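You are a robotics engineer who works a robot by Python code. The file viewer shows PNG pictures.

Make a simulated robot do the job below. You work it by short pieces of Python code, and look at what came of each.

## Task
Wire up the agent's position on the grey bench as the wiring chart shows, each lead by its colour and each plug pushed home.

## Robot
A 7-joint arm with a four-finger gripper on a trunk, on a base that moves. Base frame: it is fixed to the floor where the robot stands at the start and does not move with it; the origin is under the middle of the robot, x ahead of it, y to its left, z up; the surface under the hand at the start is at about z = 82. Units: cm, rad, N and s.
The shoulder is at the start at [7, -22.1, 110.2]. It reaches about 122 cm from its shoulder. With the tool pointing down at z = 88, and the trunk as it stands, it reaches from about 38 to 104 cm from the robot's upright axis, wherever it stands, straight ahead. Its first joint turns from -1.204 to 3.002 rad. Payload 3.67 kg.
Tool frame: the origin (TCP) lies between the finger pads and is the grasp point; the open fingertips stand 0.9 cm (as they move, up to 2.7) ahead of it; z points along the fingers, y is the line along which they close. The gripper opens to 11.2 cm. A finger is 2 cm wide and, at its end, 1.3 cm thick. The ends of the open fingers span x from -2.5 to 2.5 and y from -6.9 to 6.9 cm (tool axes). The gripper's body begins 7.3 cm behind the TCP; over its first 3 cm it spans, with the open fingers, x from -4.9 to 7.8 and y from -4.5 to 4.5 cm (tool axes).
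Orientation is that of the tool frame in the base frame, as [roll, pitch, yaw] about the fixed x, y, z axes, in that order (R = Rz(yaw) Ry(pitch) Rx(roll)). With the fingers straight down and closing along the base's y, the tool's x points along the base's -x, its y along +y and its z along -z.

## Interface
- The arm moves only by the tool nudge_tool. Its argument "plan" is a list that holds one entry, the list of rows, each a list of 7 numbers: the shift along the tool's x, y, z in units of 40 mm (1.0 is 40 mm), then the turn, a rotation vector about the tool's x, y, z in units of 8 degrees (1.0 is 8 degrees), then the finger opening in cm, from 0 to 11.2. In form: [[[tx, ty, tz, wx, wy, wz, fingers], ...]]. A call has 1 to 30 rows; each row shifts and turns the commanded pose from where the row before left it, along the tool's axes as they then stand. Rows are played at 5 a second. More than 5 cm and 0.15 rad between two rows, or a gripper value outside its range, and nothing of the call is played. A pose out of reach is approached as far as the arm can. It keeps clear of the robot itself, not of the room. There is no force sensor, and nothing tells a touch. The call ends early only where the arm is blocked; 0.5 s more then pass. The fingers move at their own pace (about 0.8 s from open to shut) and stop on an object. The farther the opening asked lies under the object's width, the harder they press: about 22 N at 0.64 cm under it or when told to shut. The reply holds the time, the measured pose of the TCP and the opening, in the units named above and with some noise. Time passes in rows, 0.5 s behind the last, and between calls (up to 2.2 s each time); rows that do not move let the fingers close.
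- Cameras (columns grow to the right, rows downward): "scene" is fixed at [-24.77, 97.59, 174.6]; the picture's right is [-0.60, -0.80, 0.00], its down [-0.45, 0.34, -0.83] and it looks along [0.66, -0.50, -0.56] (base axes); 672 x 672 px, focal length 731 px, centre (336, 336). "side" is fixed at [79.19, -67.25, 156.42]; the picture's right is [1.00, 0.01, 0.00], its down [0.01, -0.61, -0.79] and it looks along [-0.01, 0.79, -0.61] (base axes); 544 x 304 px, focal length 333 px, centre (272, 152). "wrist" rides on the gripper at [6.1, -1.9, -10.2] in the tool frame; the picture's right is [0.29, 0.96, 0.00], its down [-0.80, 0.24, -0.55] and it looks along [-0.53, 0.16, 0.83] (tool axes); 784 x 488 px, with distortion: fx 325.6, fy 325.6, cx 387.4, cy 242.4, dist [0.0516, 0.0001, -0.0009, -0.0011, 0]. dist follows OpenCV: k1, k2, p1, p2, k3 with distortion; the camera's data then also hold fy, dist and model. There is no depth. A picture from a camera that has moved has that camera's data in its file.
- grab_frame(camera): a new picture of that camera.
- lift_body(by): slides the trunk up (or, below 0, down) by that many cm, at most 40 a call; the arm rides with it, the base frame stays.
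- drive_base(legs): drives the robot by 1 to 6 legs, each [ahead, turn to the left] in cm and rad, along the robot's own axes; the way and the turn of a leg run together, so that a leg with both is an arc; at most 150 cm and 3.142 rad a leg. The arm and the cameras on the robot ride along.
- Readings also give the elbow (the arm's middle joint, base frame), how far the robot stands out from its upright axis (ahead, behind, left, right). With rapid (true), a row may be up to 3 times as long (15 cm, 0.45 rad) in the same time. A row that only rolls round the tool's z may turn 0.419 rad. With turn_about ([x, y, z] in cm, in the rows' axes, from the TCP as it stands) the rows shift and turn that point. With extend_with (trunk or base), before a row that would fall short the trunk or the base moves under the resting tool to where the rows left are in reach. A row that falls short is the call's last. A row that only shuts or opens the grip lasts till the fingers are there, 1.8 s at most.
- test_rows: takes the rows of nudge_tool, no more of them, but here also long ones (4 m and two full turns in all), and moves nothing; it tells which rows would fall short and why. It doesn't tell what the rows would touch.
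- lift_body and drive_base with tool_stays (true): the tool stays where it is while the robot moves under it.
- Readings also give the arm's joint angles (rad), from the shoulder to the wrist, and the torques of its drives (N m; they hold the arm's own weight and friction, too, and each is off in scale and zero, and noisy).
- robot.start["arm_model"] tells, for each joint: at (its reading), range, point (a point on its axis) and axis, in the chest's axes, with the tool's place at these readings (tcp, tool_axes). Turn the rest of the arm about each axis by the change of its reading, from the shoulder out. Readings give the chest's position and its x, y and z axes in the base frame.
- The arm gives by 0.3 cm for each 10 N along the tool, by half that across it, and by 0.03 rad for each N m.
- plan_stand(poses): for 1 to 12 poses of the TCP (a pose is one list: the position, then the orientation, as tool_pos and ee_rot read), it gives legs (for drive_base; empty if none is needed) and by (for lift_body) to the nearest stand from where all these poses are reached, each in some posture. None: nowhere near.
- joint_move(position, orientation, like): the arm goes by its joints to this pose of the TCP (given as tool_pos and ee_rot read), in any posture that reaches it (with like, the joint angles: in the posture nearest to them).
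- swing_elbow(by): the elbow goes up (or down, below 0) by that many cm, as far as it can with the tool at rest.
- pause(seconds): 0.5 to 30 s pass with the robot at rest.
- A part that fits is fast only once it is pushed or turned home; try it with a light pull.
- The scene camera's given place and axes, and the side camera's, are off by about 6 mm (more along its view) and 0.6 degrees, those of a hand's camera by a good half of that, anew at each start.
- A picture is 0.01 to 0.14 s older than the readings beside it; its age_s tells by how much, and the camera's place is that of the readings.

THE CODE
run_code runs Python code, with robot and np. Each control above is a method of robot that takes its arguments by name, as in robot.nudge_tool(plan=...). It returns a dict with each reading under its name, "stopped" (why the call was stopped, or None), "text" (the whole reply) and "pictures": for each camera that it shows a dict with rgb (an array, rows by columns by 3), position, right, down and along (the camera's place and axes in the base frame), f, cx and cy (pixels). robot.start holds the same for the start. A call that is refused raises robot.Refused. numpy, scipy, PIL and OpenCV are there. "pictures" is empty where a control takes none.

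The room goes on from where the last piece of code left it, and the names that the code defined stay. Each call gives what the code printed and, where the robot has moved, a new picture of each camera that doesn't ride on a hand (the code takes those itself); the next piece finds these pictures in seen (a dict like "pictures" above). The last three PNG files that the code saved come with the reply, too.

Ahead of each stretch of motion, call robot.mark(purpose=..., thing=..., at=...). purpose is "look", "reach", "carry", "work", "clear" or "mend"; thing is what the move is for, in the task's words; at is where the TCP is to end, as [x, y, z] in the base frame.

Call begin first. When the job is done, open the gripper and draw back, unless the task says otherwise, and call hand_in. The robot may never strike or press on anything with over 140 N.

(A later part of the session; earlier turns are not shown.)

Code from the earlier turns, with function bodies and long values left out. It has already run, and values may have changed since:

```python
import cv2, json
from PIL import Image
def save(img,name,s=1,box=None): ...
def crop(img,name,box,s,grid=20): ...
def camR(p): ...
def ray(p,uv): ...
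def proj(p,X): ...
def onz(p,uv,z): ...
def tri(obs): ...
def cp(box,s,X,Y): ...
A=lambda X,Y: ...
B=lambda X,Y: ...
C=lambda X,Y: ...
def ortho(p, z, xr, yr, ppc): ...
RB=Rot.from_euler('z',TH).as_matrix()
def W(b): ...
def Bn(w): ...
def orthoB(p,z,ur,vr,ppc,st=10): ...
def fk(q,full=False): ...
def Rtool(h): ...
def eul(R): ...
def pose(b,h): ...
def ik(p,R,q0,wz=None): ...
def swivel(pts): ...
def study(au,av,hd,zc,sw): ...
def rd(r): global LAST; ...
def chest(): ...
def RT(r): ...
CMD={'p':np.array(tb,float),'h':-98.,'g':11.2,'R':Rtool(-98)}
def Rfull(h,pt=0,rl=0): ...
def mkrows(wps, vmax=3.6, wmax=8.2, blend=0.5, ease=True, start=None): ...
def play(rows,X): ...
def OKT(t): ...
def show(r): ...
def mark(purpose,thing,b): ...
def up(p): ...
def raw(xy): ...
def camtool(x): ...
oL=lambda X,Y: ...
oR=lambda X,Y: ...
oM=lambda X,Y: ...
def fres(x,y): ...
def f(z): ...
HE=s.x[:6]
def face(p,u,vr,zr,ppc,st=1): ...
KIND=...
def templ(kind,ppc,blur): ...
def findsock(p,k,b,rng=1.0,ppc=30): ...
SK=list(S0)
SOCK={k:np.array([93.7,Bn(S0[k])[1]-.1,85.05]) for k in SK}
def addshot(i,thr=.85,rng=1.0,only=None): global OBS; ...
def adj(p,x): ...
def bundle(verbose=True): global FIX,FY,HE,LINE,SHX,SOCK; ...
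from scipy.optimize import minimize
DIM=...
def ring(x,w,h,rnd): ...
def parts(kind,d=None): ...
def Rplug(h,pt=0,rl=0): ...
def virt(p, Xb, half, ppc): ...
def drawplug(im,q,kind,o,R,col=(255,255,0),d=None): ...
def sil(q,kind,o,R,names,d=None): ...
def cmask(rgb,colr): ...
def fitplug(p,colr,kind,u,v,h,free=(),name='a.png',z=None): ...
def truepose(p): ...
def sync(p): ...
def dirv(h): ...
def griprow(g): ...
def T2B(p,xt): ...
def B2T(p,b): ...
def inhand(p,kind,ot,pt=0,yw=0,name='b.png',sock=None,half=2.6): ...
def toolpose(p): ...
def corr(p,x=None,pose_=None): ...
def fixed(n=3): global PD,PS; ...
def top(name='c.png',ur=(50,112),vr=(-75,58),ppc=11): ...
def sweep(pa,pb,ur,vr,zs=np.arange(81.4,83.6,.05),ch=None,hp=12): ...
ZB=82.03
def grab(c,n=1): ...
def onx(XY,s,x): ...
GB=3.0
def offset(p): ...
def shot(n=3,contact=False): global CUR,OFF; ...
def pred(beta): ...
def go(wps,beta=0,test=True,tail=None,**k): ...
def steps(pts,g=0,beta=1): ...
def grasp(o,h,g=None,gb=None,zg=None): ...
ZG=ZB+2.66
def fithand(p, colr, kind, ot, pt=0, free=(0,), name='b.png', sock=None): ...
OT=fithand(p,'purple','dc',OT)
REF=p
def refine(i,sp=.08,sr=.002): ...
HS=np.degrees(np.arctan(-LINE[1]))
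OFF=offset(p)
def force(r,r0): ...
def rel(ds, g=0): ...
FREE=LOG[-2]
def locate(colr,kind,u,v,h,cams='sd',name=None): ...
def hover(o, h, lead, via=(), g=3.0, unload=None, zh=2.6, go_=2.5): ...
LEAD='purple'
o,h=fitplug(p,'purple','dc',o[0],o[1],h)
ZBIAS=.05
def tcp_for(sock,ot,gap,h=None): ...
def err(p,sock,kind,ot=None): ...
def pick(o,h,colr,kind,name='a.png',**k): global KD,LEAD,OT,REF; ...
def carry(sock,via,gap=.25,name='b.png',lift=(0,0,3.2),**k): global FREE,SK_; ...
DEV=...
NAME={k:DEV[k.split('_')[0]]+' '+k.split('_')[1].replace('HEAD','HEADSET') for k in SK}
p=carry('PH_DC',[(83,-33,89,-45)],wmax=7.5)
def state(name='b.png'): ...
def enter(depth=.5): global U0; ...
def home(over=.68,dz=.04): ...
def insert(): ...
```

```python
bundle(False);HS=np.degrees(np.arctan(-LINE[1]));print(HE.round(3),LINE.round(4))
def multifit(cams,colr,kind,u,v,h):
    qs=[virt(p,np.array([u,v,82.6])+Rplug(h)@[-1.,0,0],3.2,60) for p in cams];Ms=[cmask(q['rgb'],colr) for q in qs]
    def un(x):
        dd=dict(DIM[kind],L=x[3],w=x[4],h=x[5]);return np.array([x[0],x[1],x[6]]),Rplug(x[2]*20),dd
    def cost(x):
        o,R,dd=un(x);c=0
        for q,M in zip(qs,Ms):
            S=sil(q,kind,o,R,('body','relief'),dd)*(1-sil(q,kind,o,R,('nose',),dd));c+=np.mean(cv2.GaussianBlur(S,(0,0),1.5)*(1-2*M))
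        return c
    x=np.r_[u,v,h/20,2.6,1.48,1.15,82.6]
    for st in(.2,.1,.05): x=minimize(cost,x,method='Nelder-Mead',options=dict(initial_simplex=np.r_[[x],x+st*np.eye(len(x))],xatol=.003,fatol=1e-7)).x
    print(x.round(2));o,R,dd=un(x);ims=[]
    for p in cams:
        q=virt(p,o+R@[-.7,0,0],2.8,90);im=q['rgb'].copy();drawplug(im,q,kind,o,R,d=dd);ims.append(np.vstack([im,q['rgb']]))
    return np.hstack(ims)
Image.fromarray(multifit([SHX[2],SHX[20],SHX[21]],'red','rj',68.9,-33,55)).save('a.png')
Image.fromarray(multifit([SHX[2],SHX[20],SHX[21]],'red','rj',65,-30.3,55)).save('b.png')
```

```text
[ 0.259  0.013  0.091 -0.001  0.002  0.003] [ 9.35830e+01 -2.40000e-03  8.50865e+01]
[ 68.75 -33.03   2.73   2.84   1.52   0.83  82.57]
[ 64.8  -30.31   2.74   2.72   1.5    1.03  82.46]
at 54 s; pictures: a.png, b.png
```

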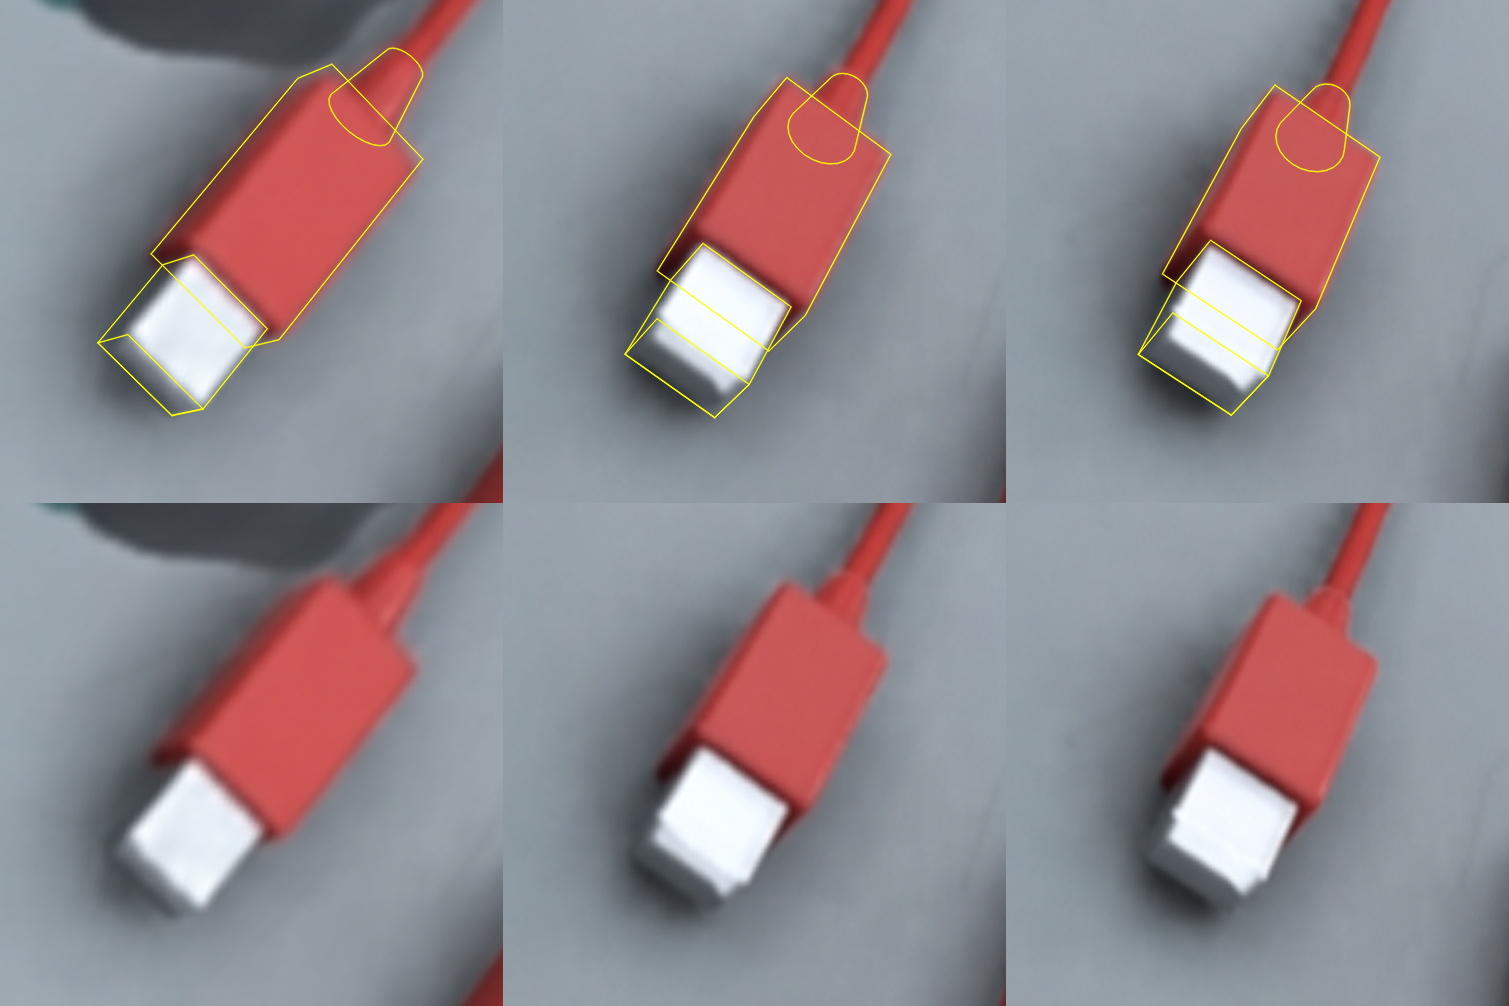

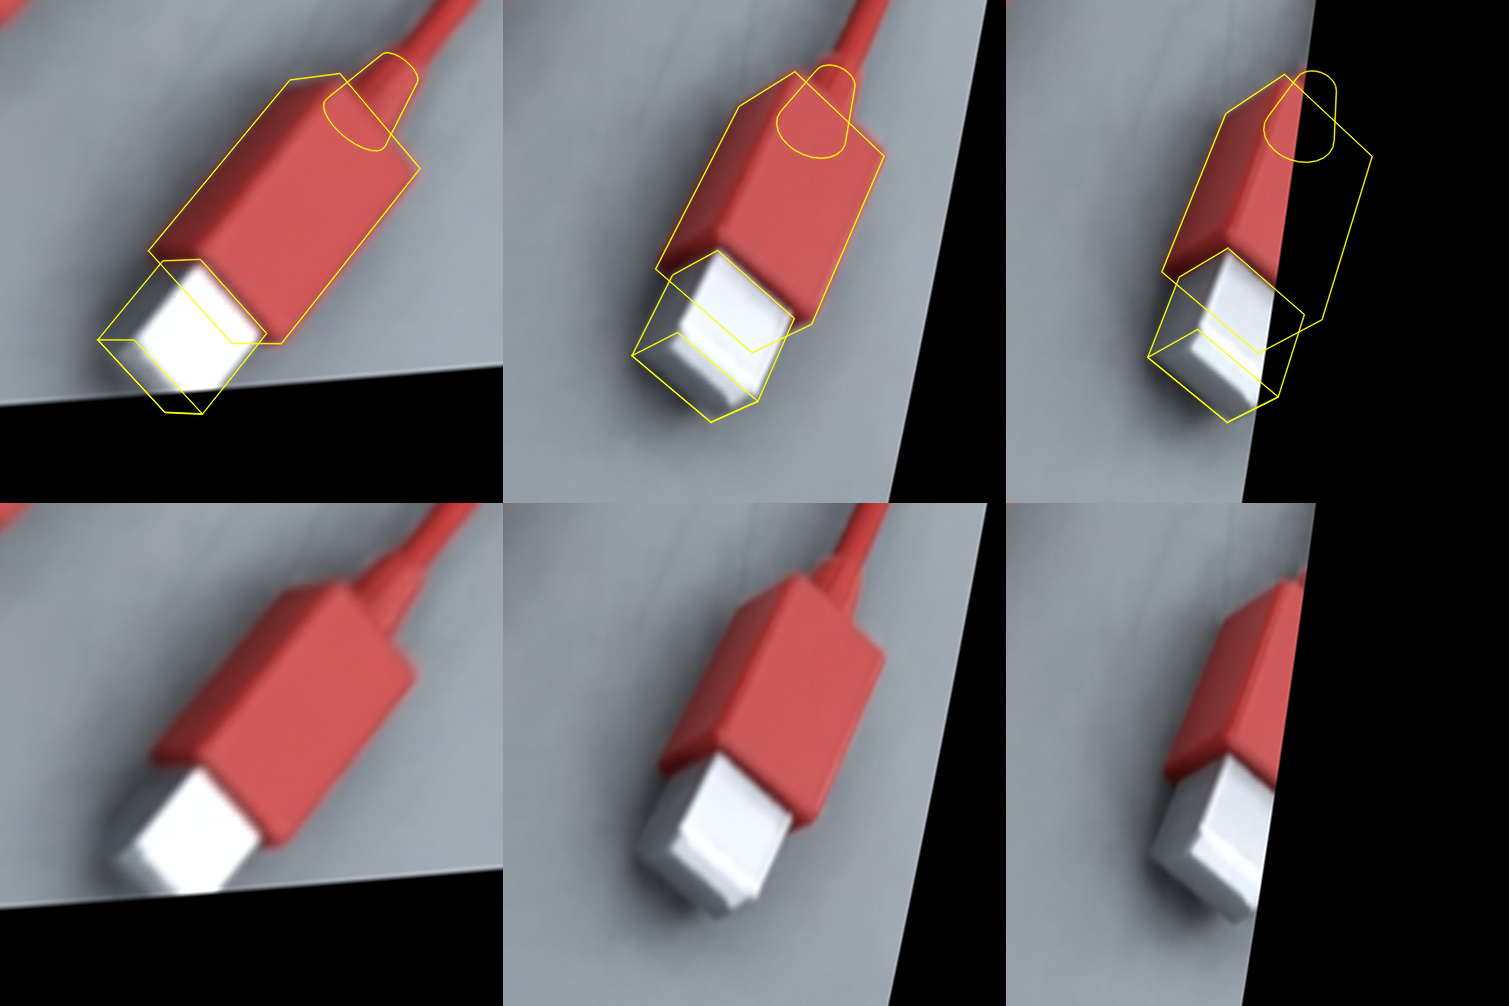

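```python
DIM['rj'].update(w=1.5,h=1.1,L=2.65,nl=1.3,rl=1.0)
def unl(): return max(0,pred(0)[0]-OFF[0]-.03)
def hover(o,h,lead,via=(),g=3.0,unload=None,zh=2.6,go_=None):
    t=o-GB*dirv(h)
    if unload is not None:
        go_=go_ or DIM[KD]['w']+1.1
        c=CMD['p'];mark('clear',LEAD+' plug',(c[0]-2,c[1],c[2]+3))
        rel([(-unload,0,0,0),(0,0,0,go_)]);c=CMD['p']
        via=[(c[0]-.8,c[1],c[2]+2.6,CMD['h'],go_)]+list(via)
    mark('reach',lead,(t[0],t[1],ZG))
    go(list(via)+[(t[0],t[1],ZG+zh+2.2,h,g),(t[0],t[1],ZG+zh,h,g)])
    return shot()
def seated(p,colr,sock,name='c.png'):
    kind=KIND[sock];q=virt(p,SOCK[sock]+[-1,0,0],2.6,130);im=q['rgb'].copy();drawplug(im,q,kind,SOCK[sock],Rplug(HS));Image.fromarray(np.hstack([im,q['rgb']])).save(name)
o,h=locate('yellow','rj',79.6,-42.1,91.5)
p=hover(o,h,'yellow lead, first plug',via=[(84,-38,91.5,30,3)],unload=unl(),g=3.2)
o,h=fitplug(p,'yellow','rj',o[0],o[1],h);save(up(p),'b.png',1.5);seated(p,'purple','PH_DC')
```

```text
yellow front [ 79.55 -42.29  82.58] h 90.3 fill 0.68 {}
yellow front [ 79.63 -42.44  82.58] h 91.1 fill 0.95 {}
t 55.5 cmd [ 90.34 -33.08  87.2 ] 0.2 read [ 90.22 -32.83  86.94] w 2.29 q [2.046, 0.922, 0.419, 1.564, -1.185, -0.846, 0.314] chest z 128.26
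t 59.3 cmd [ 79.51 -45.41  87.25] 90.8 read [ 79.64 -45.29  87.02] w 3.14 q [2.192, 1.264, 0.387, 1.634, -1.396, -0.986, -1.386] chest z 128.19
shot 25: 25 PH_HEAD 0.98 [ 0.02 -0.06] | 25 PH_PC 0.99 [-0.04 -0.07] | 
refined by [0.07 0.05 0.06] [-0.0001 -0.0012 -0.0005] res 0.7
offset [ 0.26  0.14 -0.11  0.03 -0.26 -0.1 ]
yellow front [ 79.58 -42.46  82.58] h 91.2 fill 0.99 {}
at 59 s; pictures: scene, side, a.png, b.png, c.png
```

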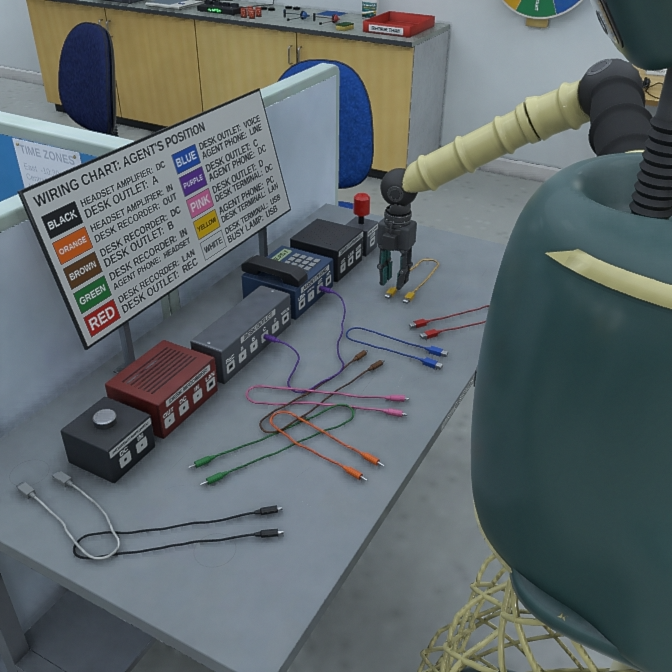

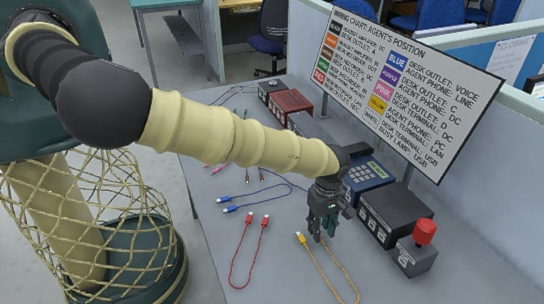

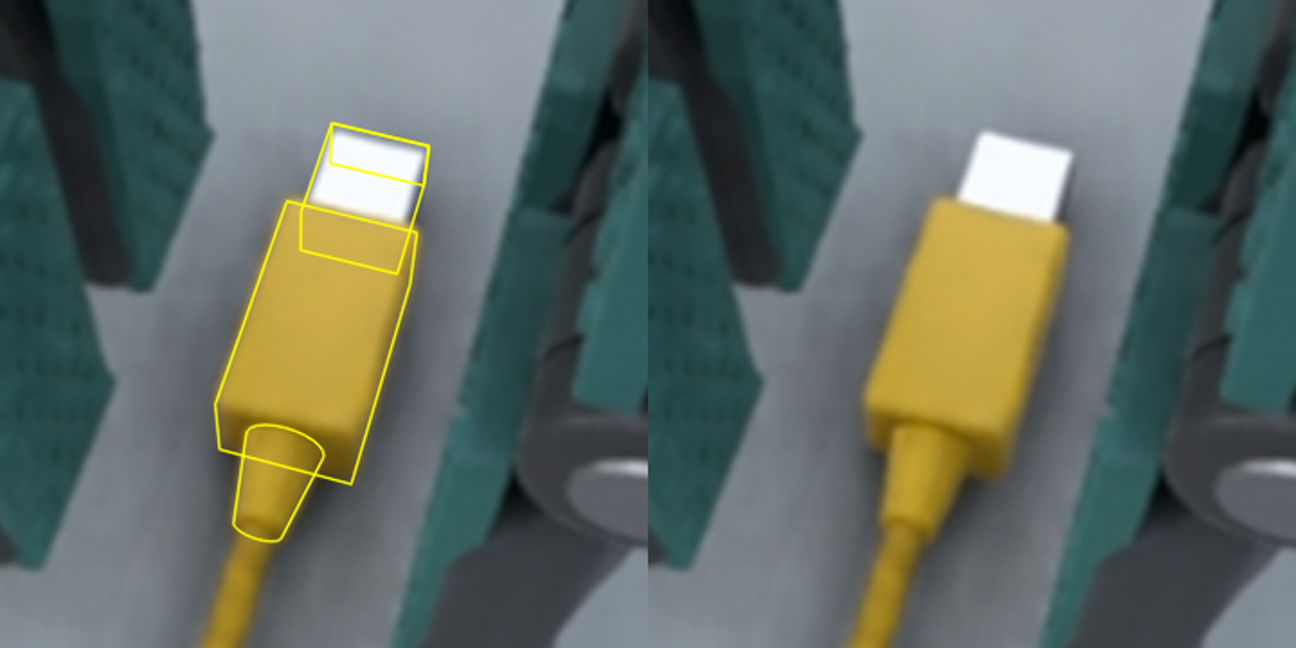

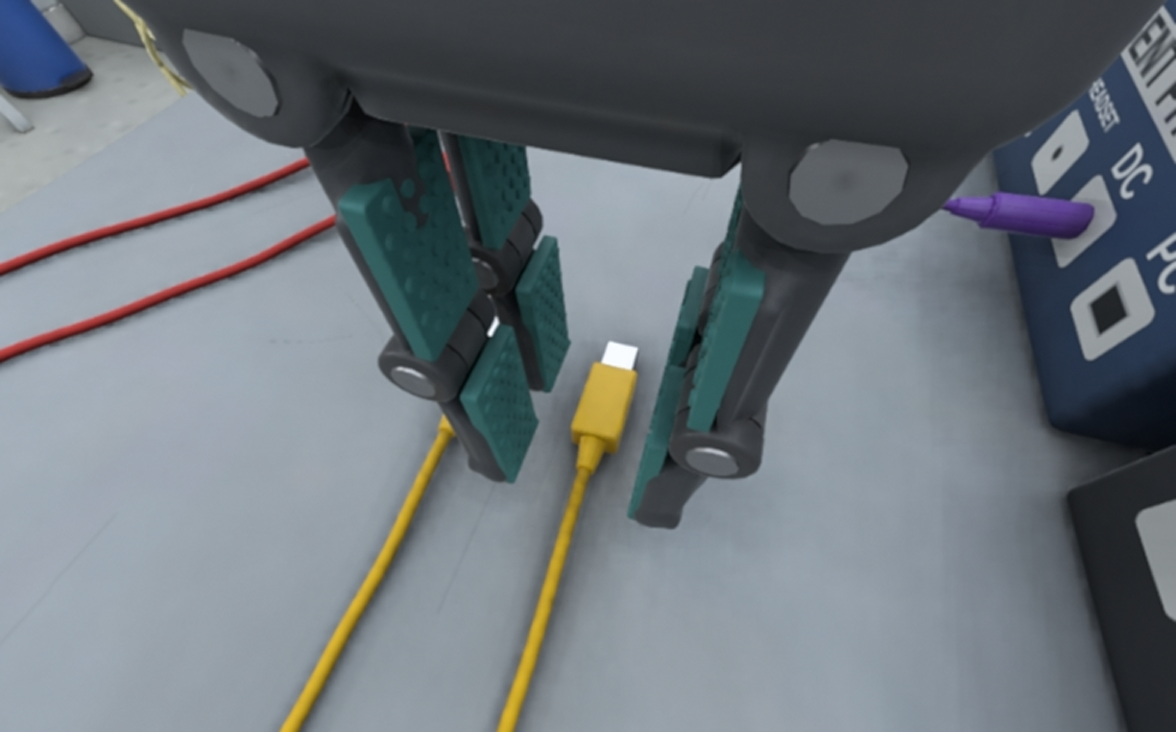

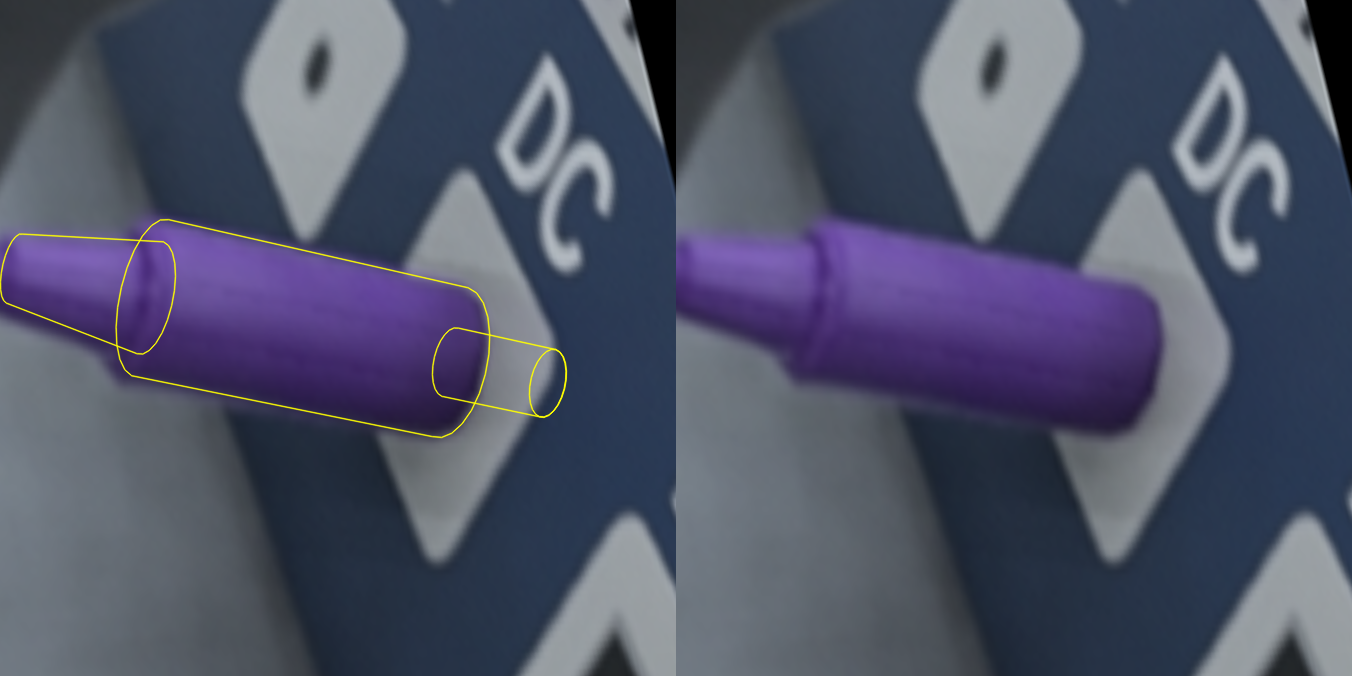

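```python
pick(o,h,'yellow','rj')
p=carry('T_LAN',[(83,-47.5,88.6,45)],wmax=7.5)
```

```text
t 60.7 cmd [ 79.46 -45.55  84.72] 91.2 read [ 79.52 -45.44  84.64] w 1.6 q [2.138, 1.244, 0.384, 1.614, -1.386, -0.93, -1.396] chest z 128.27
shot 26: 26 PH_HEAD 0.97 [ 0.04 -0.15] | 
refined by [0.04 0.01 0.08] [ 0.002  -0.0006 -0.0006] res 0.2
offset [ 0.15  0.12  0.01 -0.02 -0.28  0.03]
in hand [-2.87  0.    2.15] pitch 0.0 yaw 0.0
t 64.4 cmd [ 89.14 -48.88  87.27] 0.2 read [ 89.23 -48.85  87.3 ] w 1.64 q [2.039, 1.033, 0.386, 1.337, -1.072, -0.915, -0.019] chest z 127.89
shot 27: 27 PH_HEAD 0.99 [-0.35  0.13] | 27 PH_PC 0.98 [-0.27  0.12] | 27 L_USB 0.97 [-0.04  0.11] | 
refined by [-0.06  0.12  0.02] [-0.      0.0001  0.0004] res 0.8
offset [ 0.08  0.13  0.09 -0.22 -0.08  0.16]
in hand [-2.98  0.    2.15] pitch 0.0 yaw 0.0
moved in hand -0.11
tip-socket [-0.31  0.06  0.07] body front gap 1.61
at 64 s; pictures: scene, side, a.png, b.png
```

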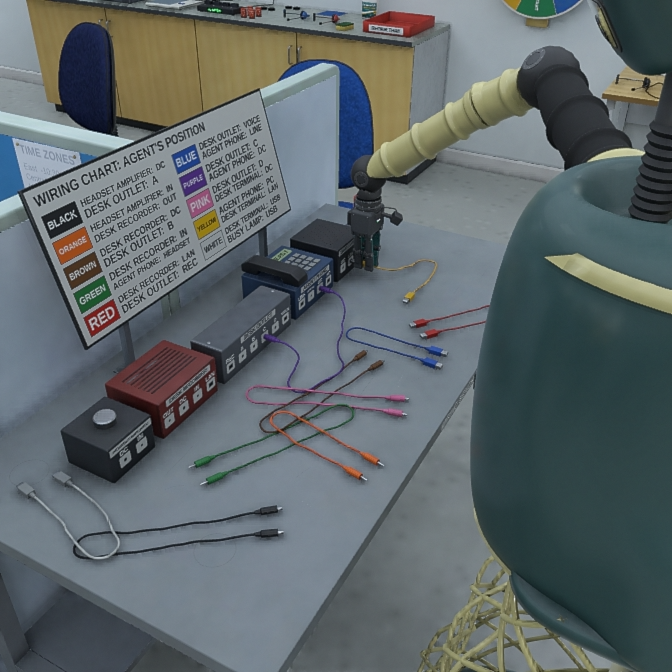

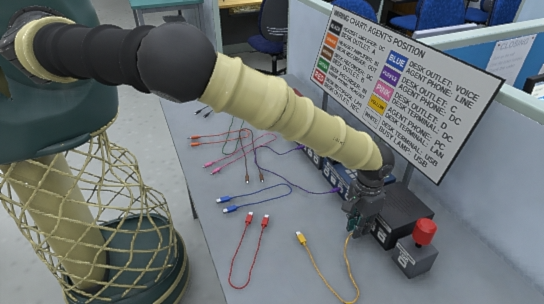

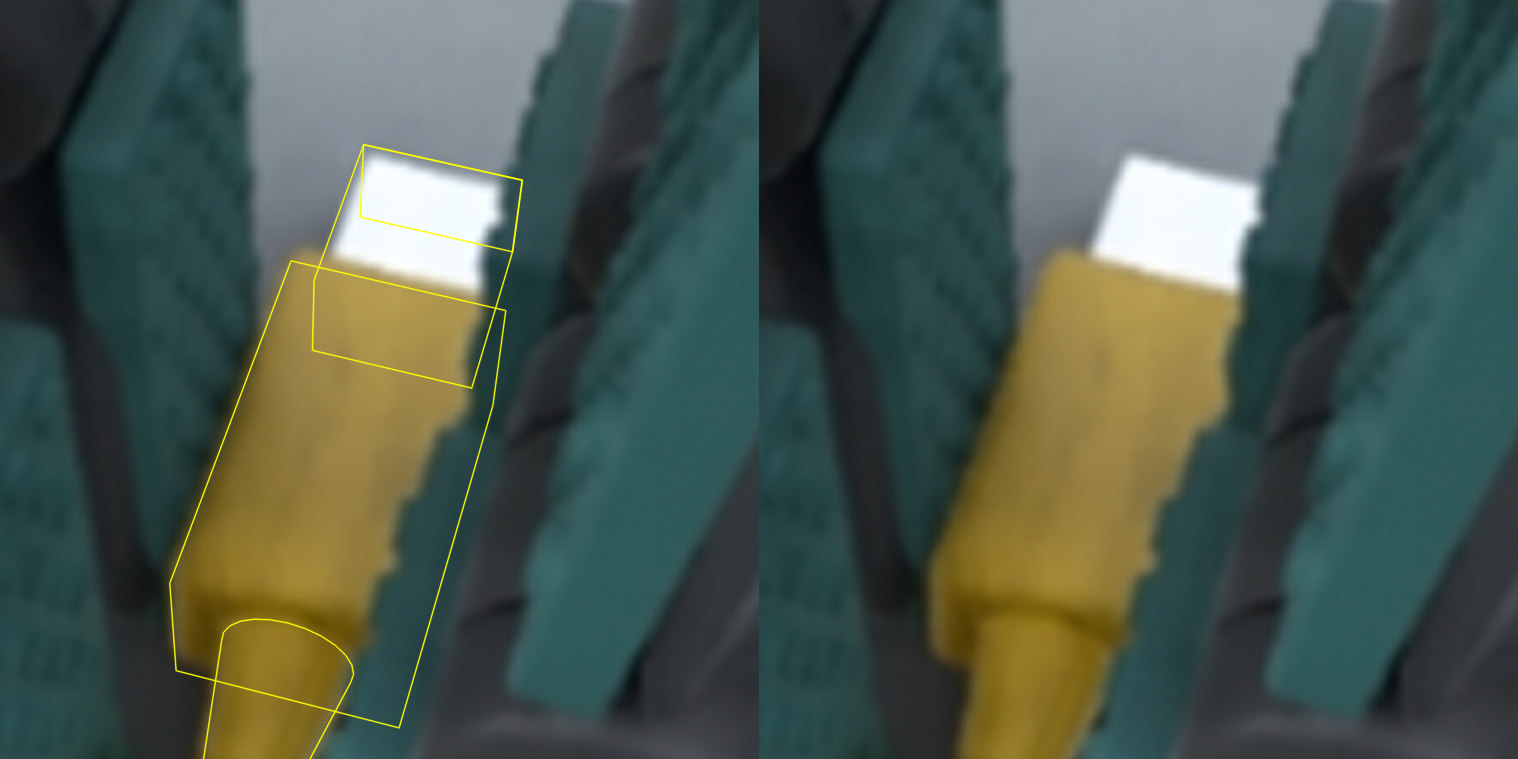

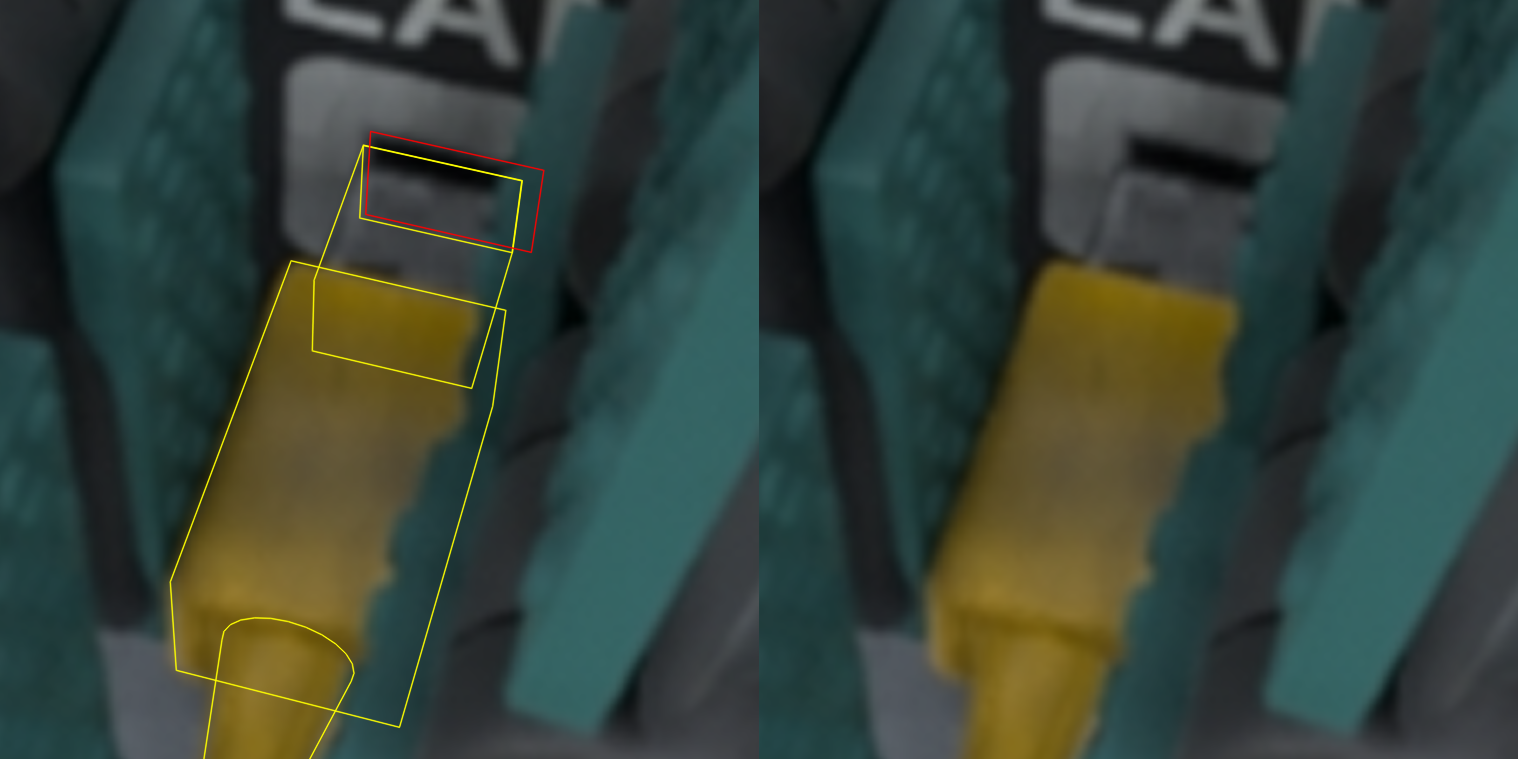

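```python
DIM['rj'].update(w=1.58,h=1.15,L=2.6,nl=1.3)
OT=np.array([-2.98,0,2.125])
def insert(depth=None):
    g,s,d=enter(depth or {'rj':.6,'usb':.6}.get(KD,.5))
    if g<DIM[KD]['nl']-.17 and abs(s)<.15 and LAST['gripper_width']>DIM[KD]['w']-.2: return home()
    print('NOT ENTERED?')
insert()
```

```text
tip-socket [-0.2   0.06  0.1 ] body front gap 1.5
t 65.6 cmd [ 89.94 -48.94  87.17] 0.2 read [ 89.91 -48.86  87.18] w 1.59 q [2.019, 1.018, 0.394, 1.314, -1.054, -0.916, -0.026] chest z 127.9
shot 28: 28 PH_HEAD 0.98 [-0.    0.02] | 28 PH_PC 0.99 [-0.06  0.03] | 28 L_USB 0.96 [-0.07  0.06] | 
refined by [ 0.03  0.07 -0.01] [-0.0003 -0.0002 -0.0011] res 0.6
offset [ 0.02  0.14  0.06 -0.46 -0.    0.26]
in hand [-2.92  0.    2.12] pitch 0.0 yaw 0.0
   => gap 0.82  side -0.01  up -0.03  slip 0.06  w 1.59 F [ 1.9  2.8 -1.3]
t 66.8 cmd [ 91.32 -48.94  87.21] 0.2 read [ 90.63 -48.9   87.26] w 1.59 q [1.993, 0.997, 0.408, 1.278, -1.026, -0.934, -0.047] chest z 127.84
shot 29: 29 PH_HEAD 0.98 [ 0.12 -0.1 ] | 29 PH_PC 0.98 [ 0.02 -0.08] | 29 L_USB 0.95 [-0.06 -0.02] | 
refined by [0.03 0.07 0.02] [-0.0001 -0.0002 -0.0019] res 0.7
offset [-0.65  0.14  0.09 -0.36  0.79  0.23]
in hand [-2.92  0.    2.12] pitch 0.0 yaw 0.0
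   => gap 0.14  side -0.01  up -0.01  slip 0.06  w 1.59 F [18.5  1.2 -2.7]
at 67 s; pictures: scene, side, a.png, b.png
```

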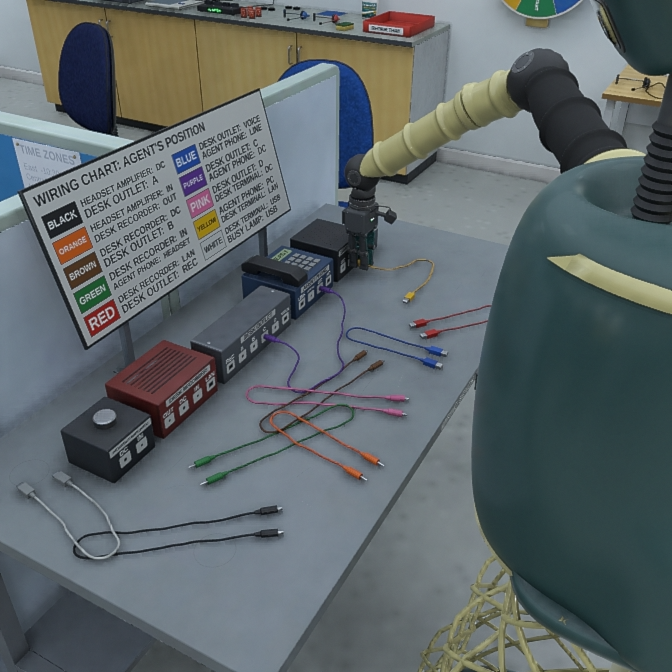

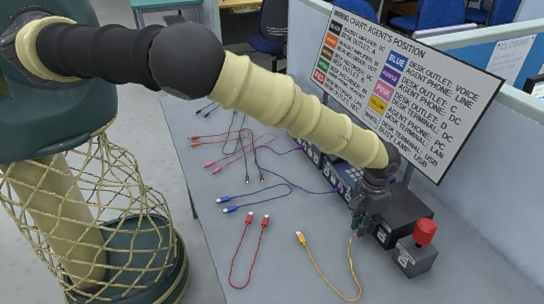

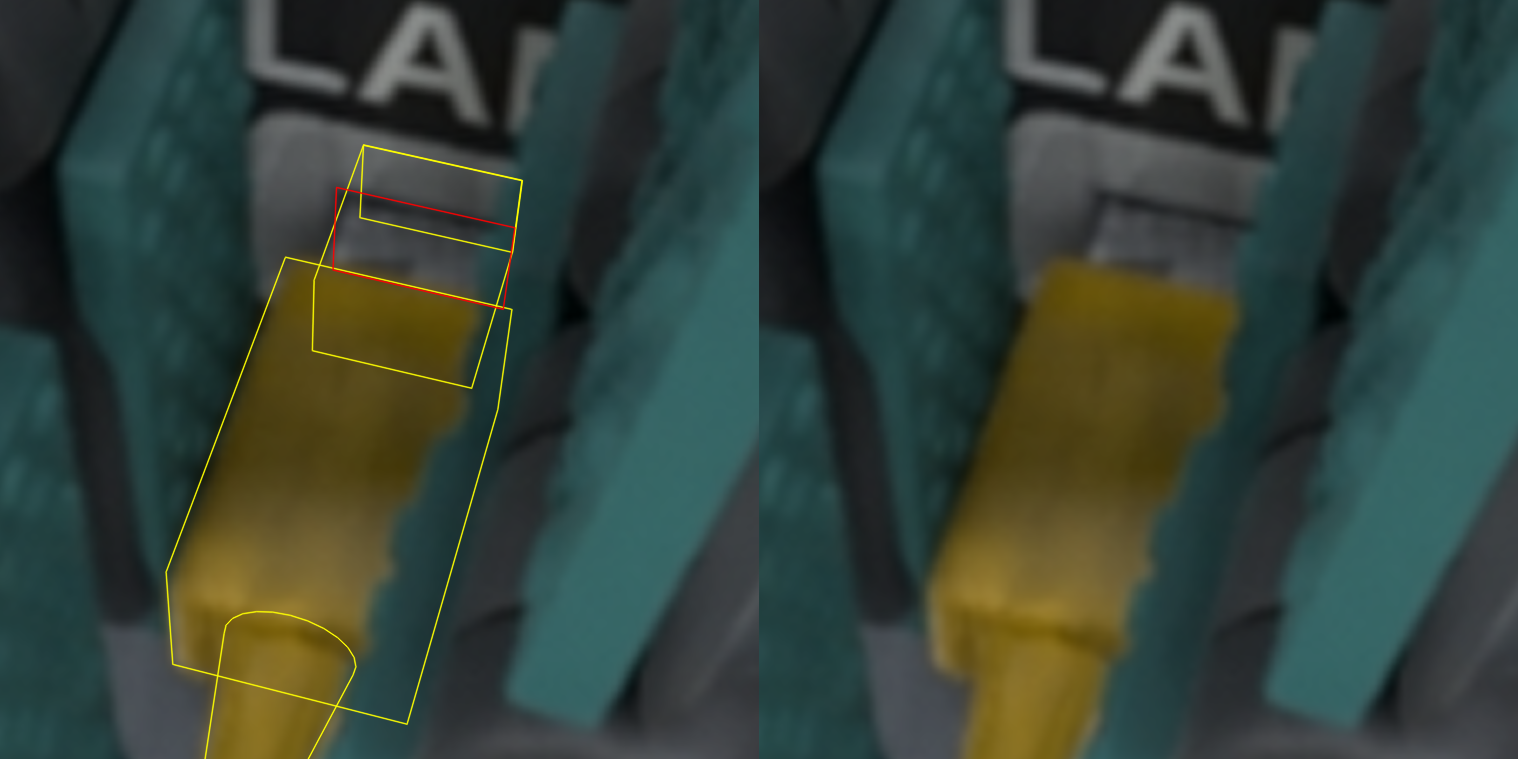

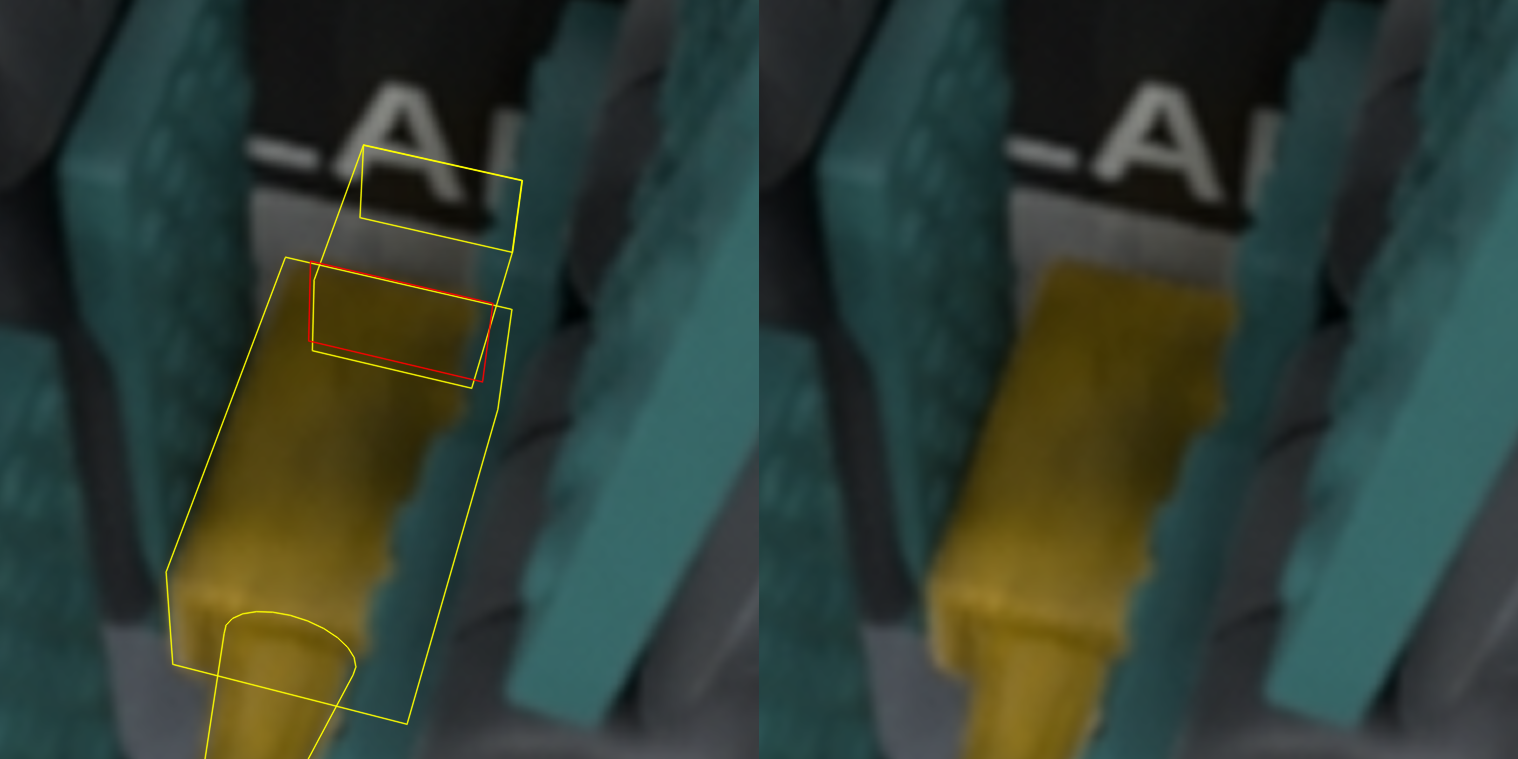

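```python
rel([(.15,0,.02),(.17,0,.02)]);state();top()
```

```text
t 67.5 cmd [ 91.64 -48.94  87.25] 0.2 read [ 90.91 -49.05  87.11] w 1.59 q [1.984, 0.986, 0.412, 1.265, -1.019, -0.939, -0.051] chest z 127.88
shot 30: 30 PH_HEAD 0.96 [ 0.4  -0.18] | 30 PH_PC 0.97 [ 0.18 -0.16] | 
refined by [0.11 0.1  0.05] [-0.0009 -0.0009 -0.0029] res 1.1
offset [-0.6   0.08  0.03 -0.45  0.97  0.49]
in hand [-2.55  0.    2.12] pitch 0.0 yaw 0.0
   => gap 0.15  side -0.07  up -0.03  slip 0.43  w 1.59 F [17.8  1.4  2.6]
at 68 s; pictures: scene, side, b.png, c.png
```

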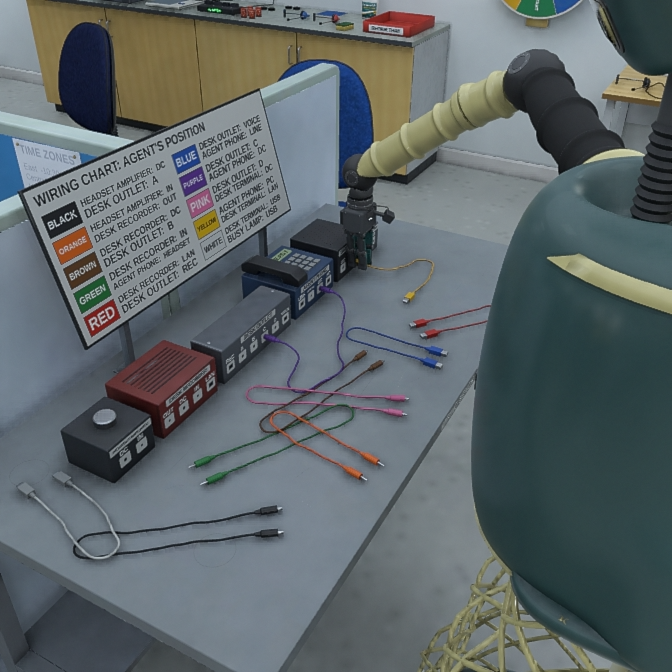

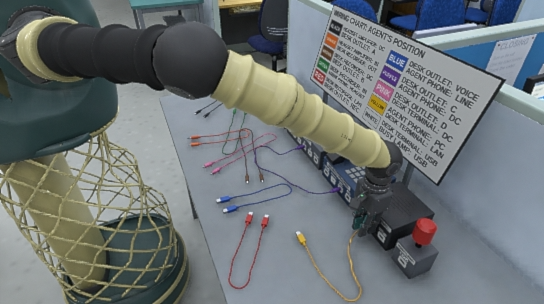

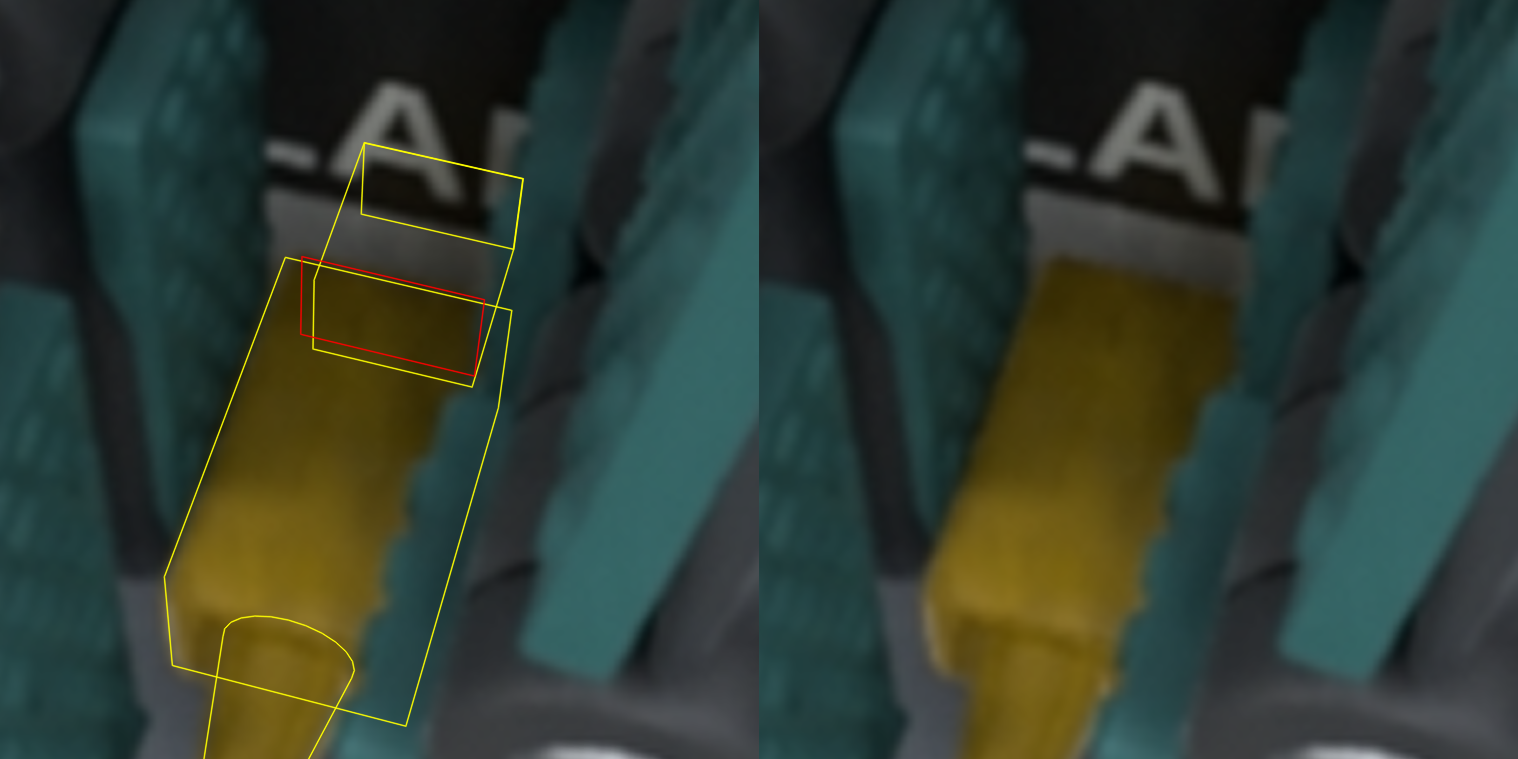

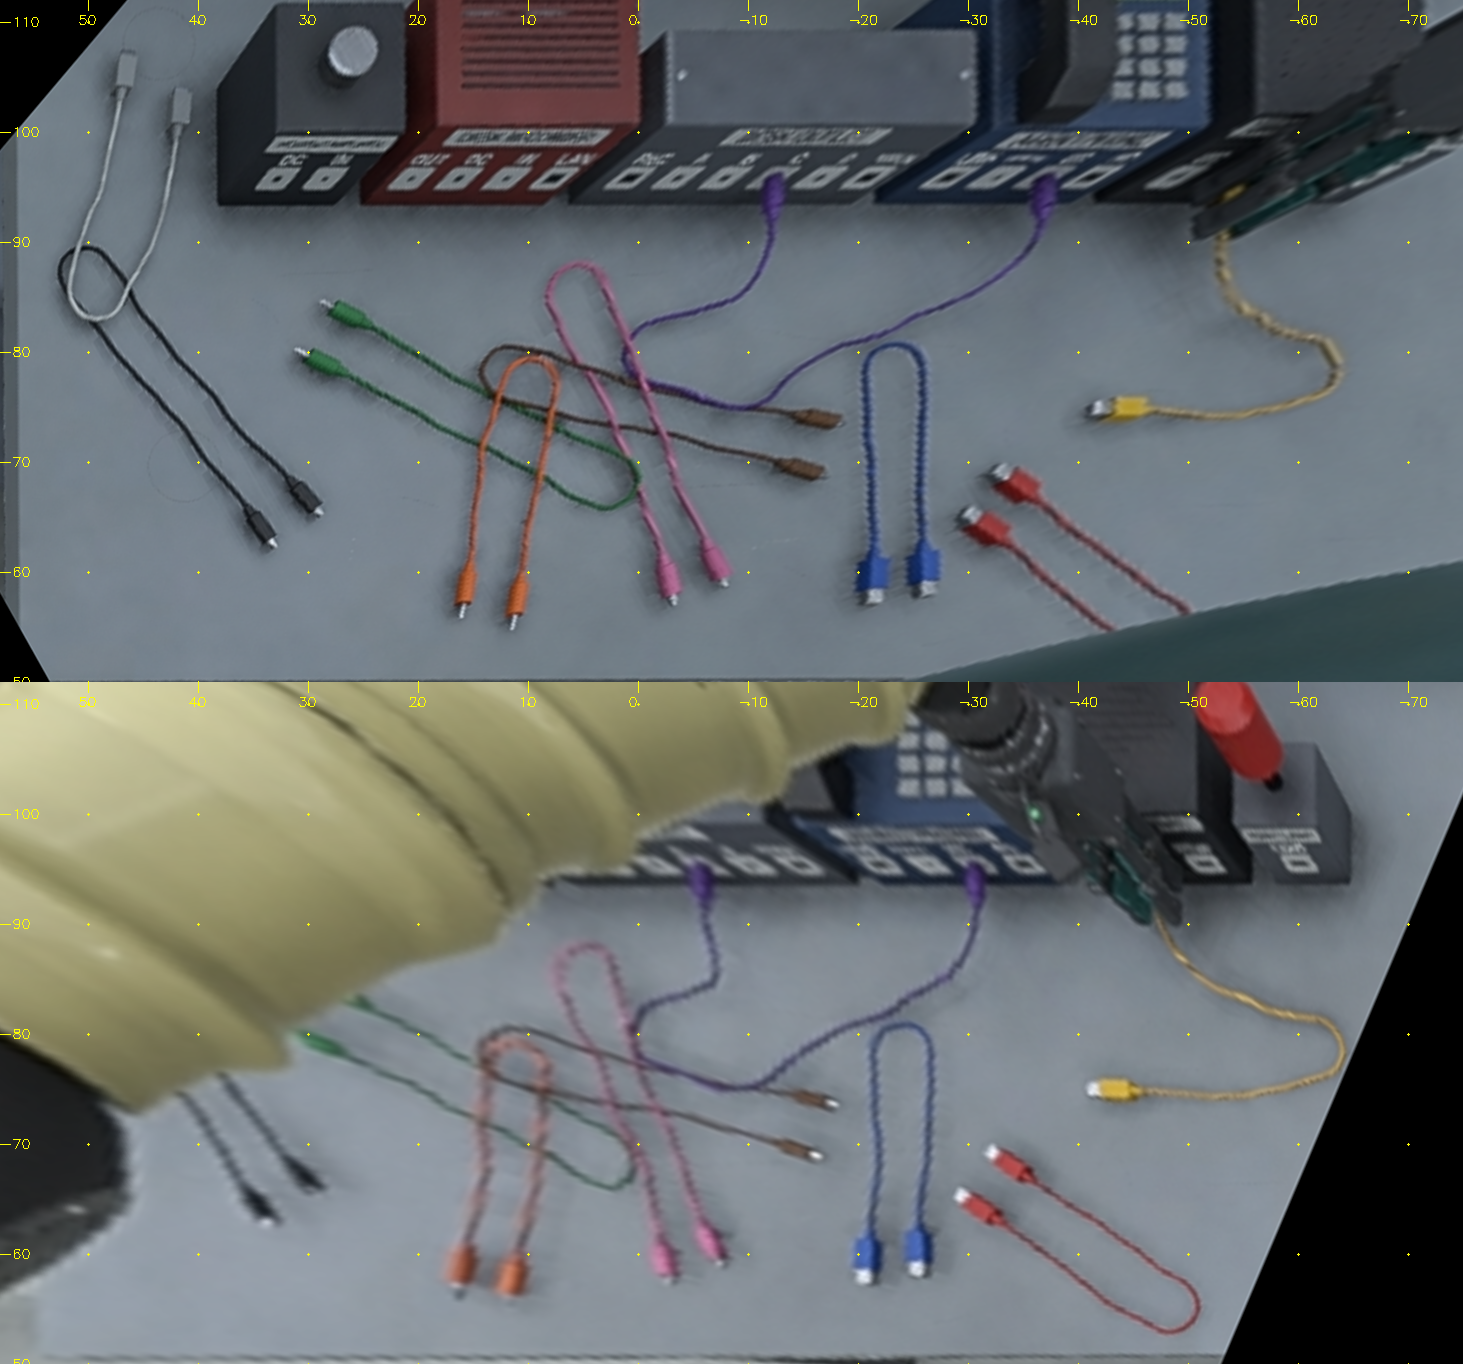

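```python
o,h=locate('yellow','rj',74.9,-42.5,90)
p=hover(o,h,'yellow lead, second plug',via=[(82,-48,91,35,3)],unload=unl(),g=3.2)
o,h=fitplug(p,'yellow','rj',o[0],o[1],h,name=None);seated(p,'yellow','T_LAN')
pick(o,h,'yellow','rj',gb=3.1)
p=carry('PH_PC',[(81,-40.5,89,45)],wmax=7.5)
```

```text
yellow front [ 74.73 -42.31  82.6 ] h 88.4 fill 0.67 {}
yellow front [ 74.9  -42.56  82.6 ] h 86.8 fill 0.91 {}
t 68.7 cmd [ 90.94 -48.94  87.25] 0.2 read [ 91.08 -48.93  87.26] w 2.67 q [1.993, 1.007, 0.422, 1.283, -1.04, -0.929, -0.042] chest z 127.77
t 72.3 cmd [ 74.56 -45.5   87.26] 87.7 read [ 74.42 -45.08  87.35] w 3.15 q [2.412, 1.403, 0.246, 1.761, -1.538, -1.068, -1.271] chest z 127.99
shot 31: 
offset [-0.2   0.37  0.05 -0.32 -0.    0.08]
yellow front [ 74.66 -42.54  82.6 ] h 88.6 fill 0.97 {}
t 73.8 cmd [ 74.61 -45.84  84.65] 88.9 read [ 74.51 -45.69  84.67] w 1.59 q [2.314, 1.356, 0.257, 1.716, -1.489, -0.979, -1.321] chest z 127.99
shot 32: 
offset [ 0.02  0.19  0.12 -0.11 -0.21 -0.06]
in hand [-3.01  0.    2.16] pitch 0.0 yaw 0.0
t 77.9 cmd [ 89.02 -37.25  87.27] 0.3 read [ 89.02 -37.27  87.3 ] w 1.64 q [2.079, 0.977, 0.387, 1.545, -1.175, -0.862, 0.237] chest z 127.84
shot 33: 33 OUT_VOICE 0.97 [-0.18  0.04] | 33 PH_LINE 0.99 [-0.2   0.04] | 33 T_DC 0.99 [-0.11  0.06] | 
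refined by [-0.01  0.12  0.  ] [-0.0002 -0.0001 -0.0009] res 1.0
offset [ 0.05  0.08  0.04 -0.12 -0.14 -0.36]
in hand [-3.07  0.    2.16] pitch 0.0 yaw 0.0
moved in hand -0.06
tip-socket [-0.28 -0.01  0.01] body front gap 1.58
at 78 s; pictures: scene, side, c.png, a.png, b.png
```

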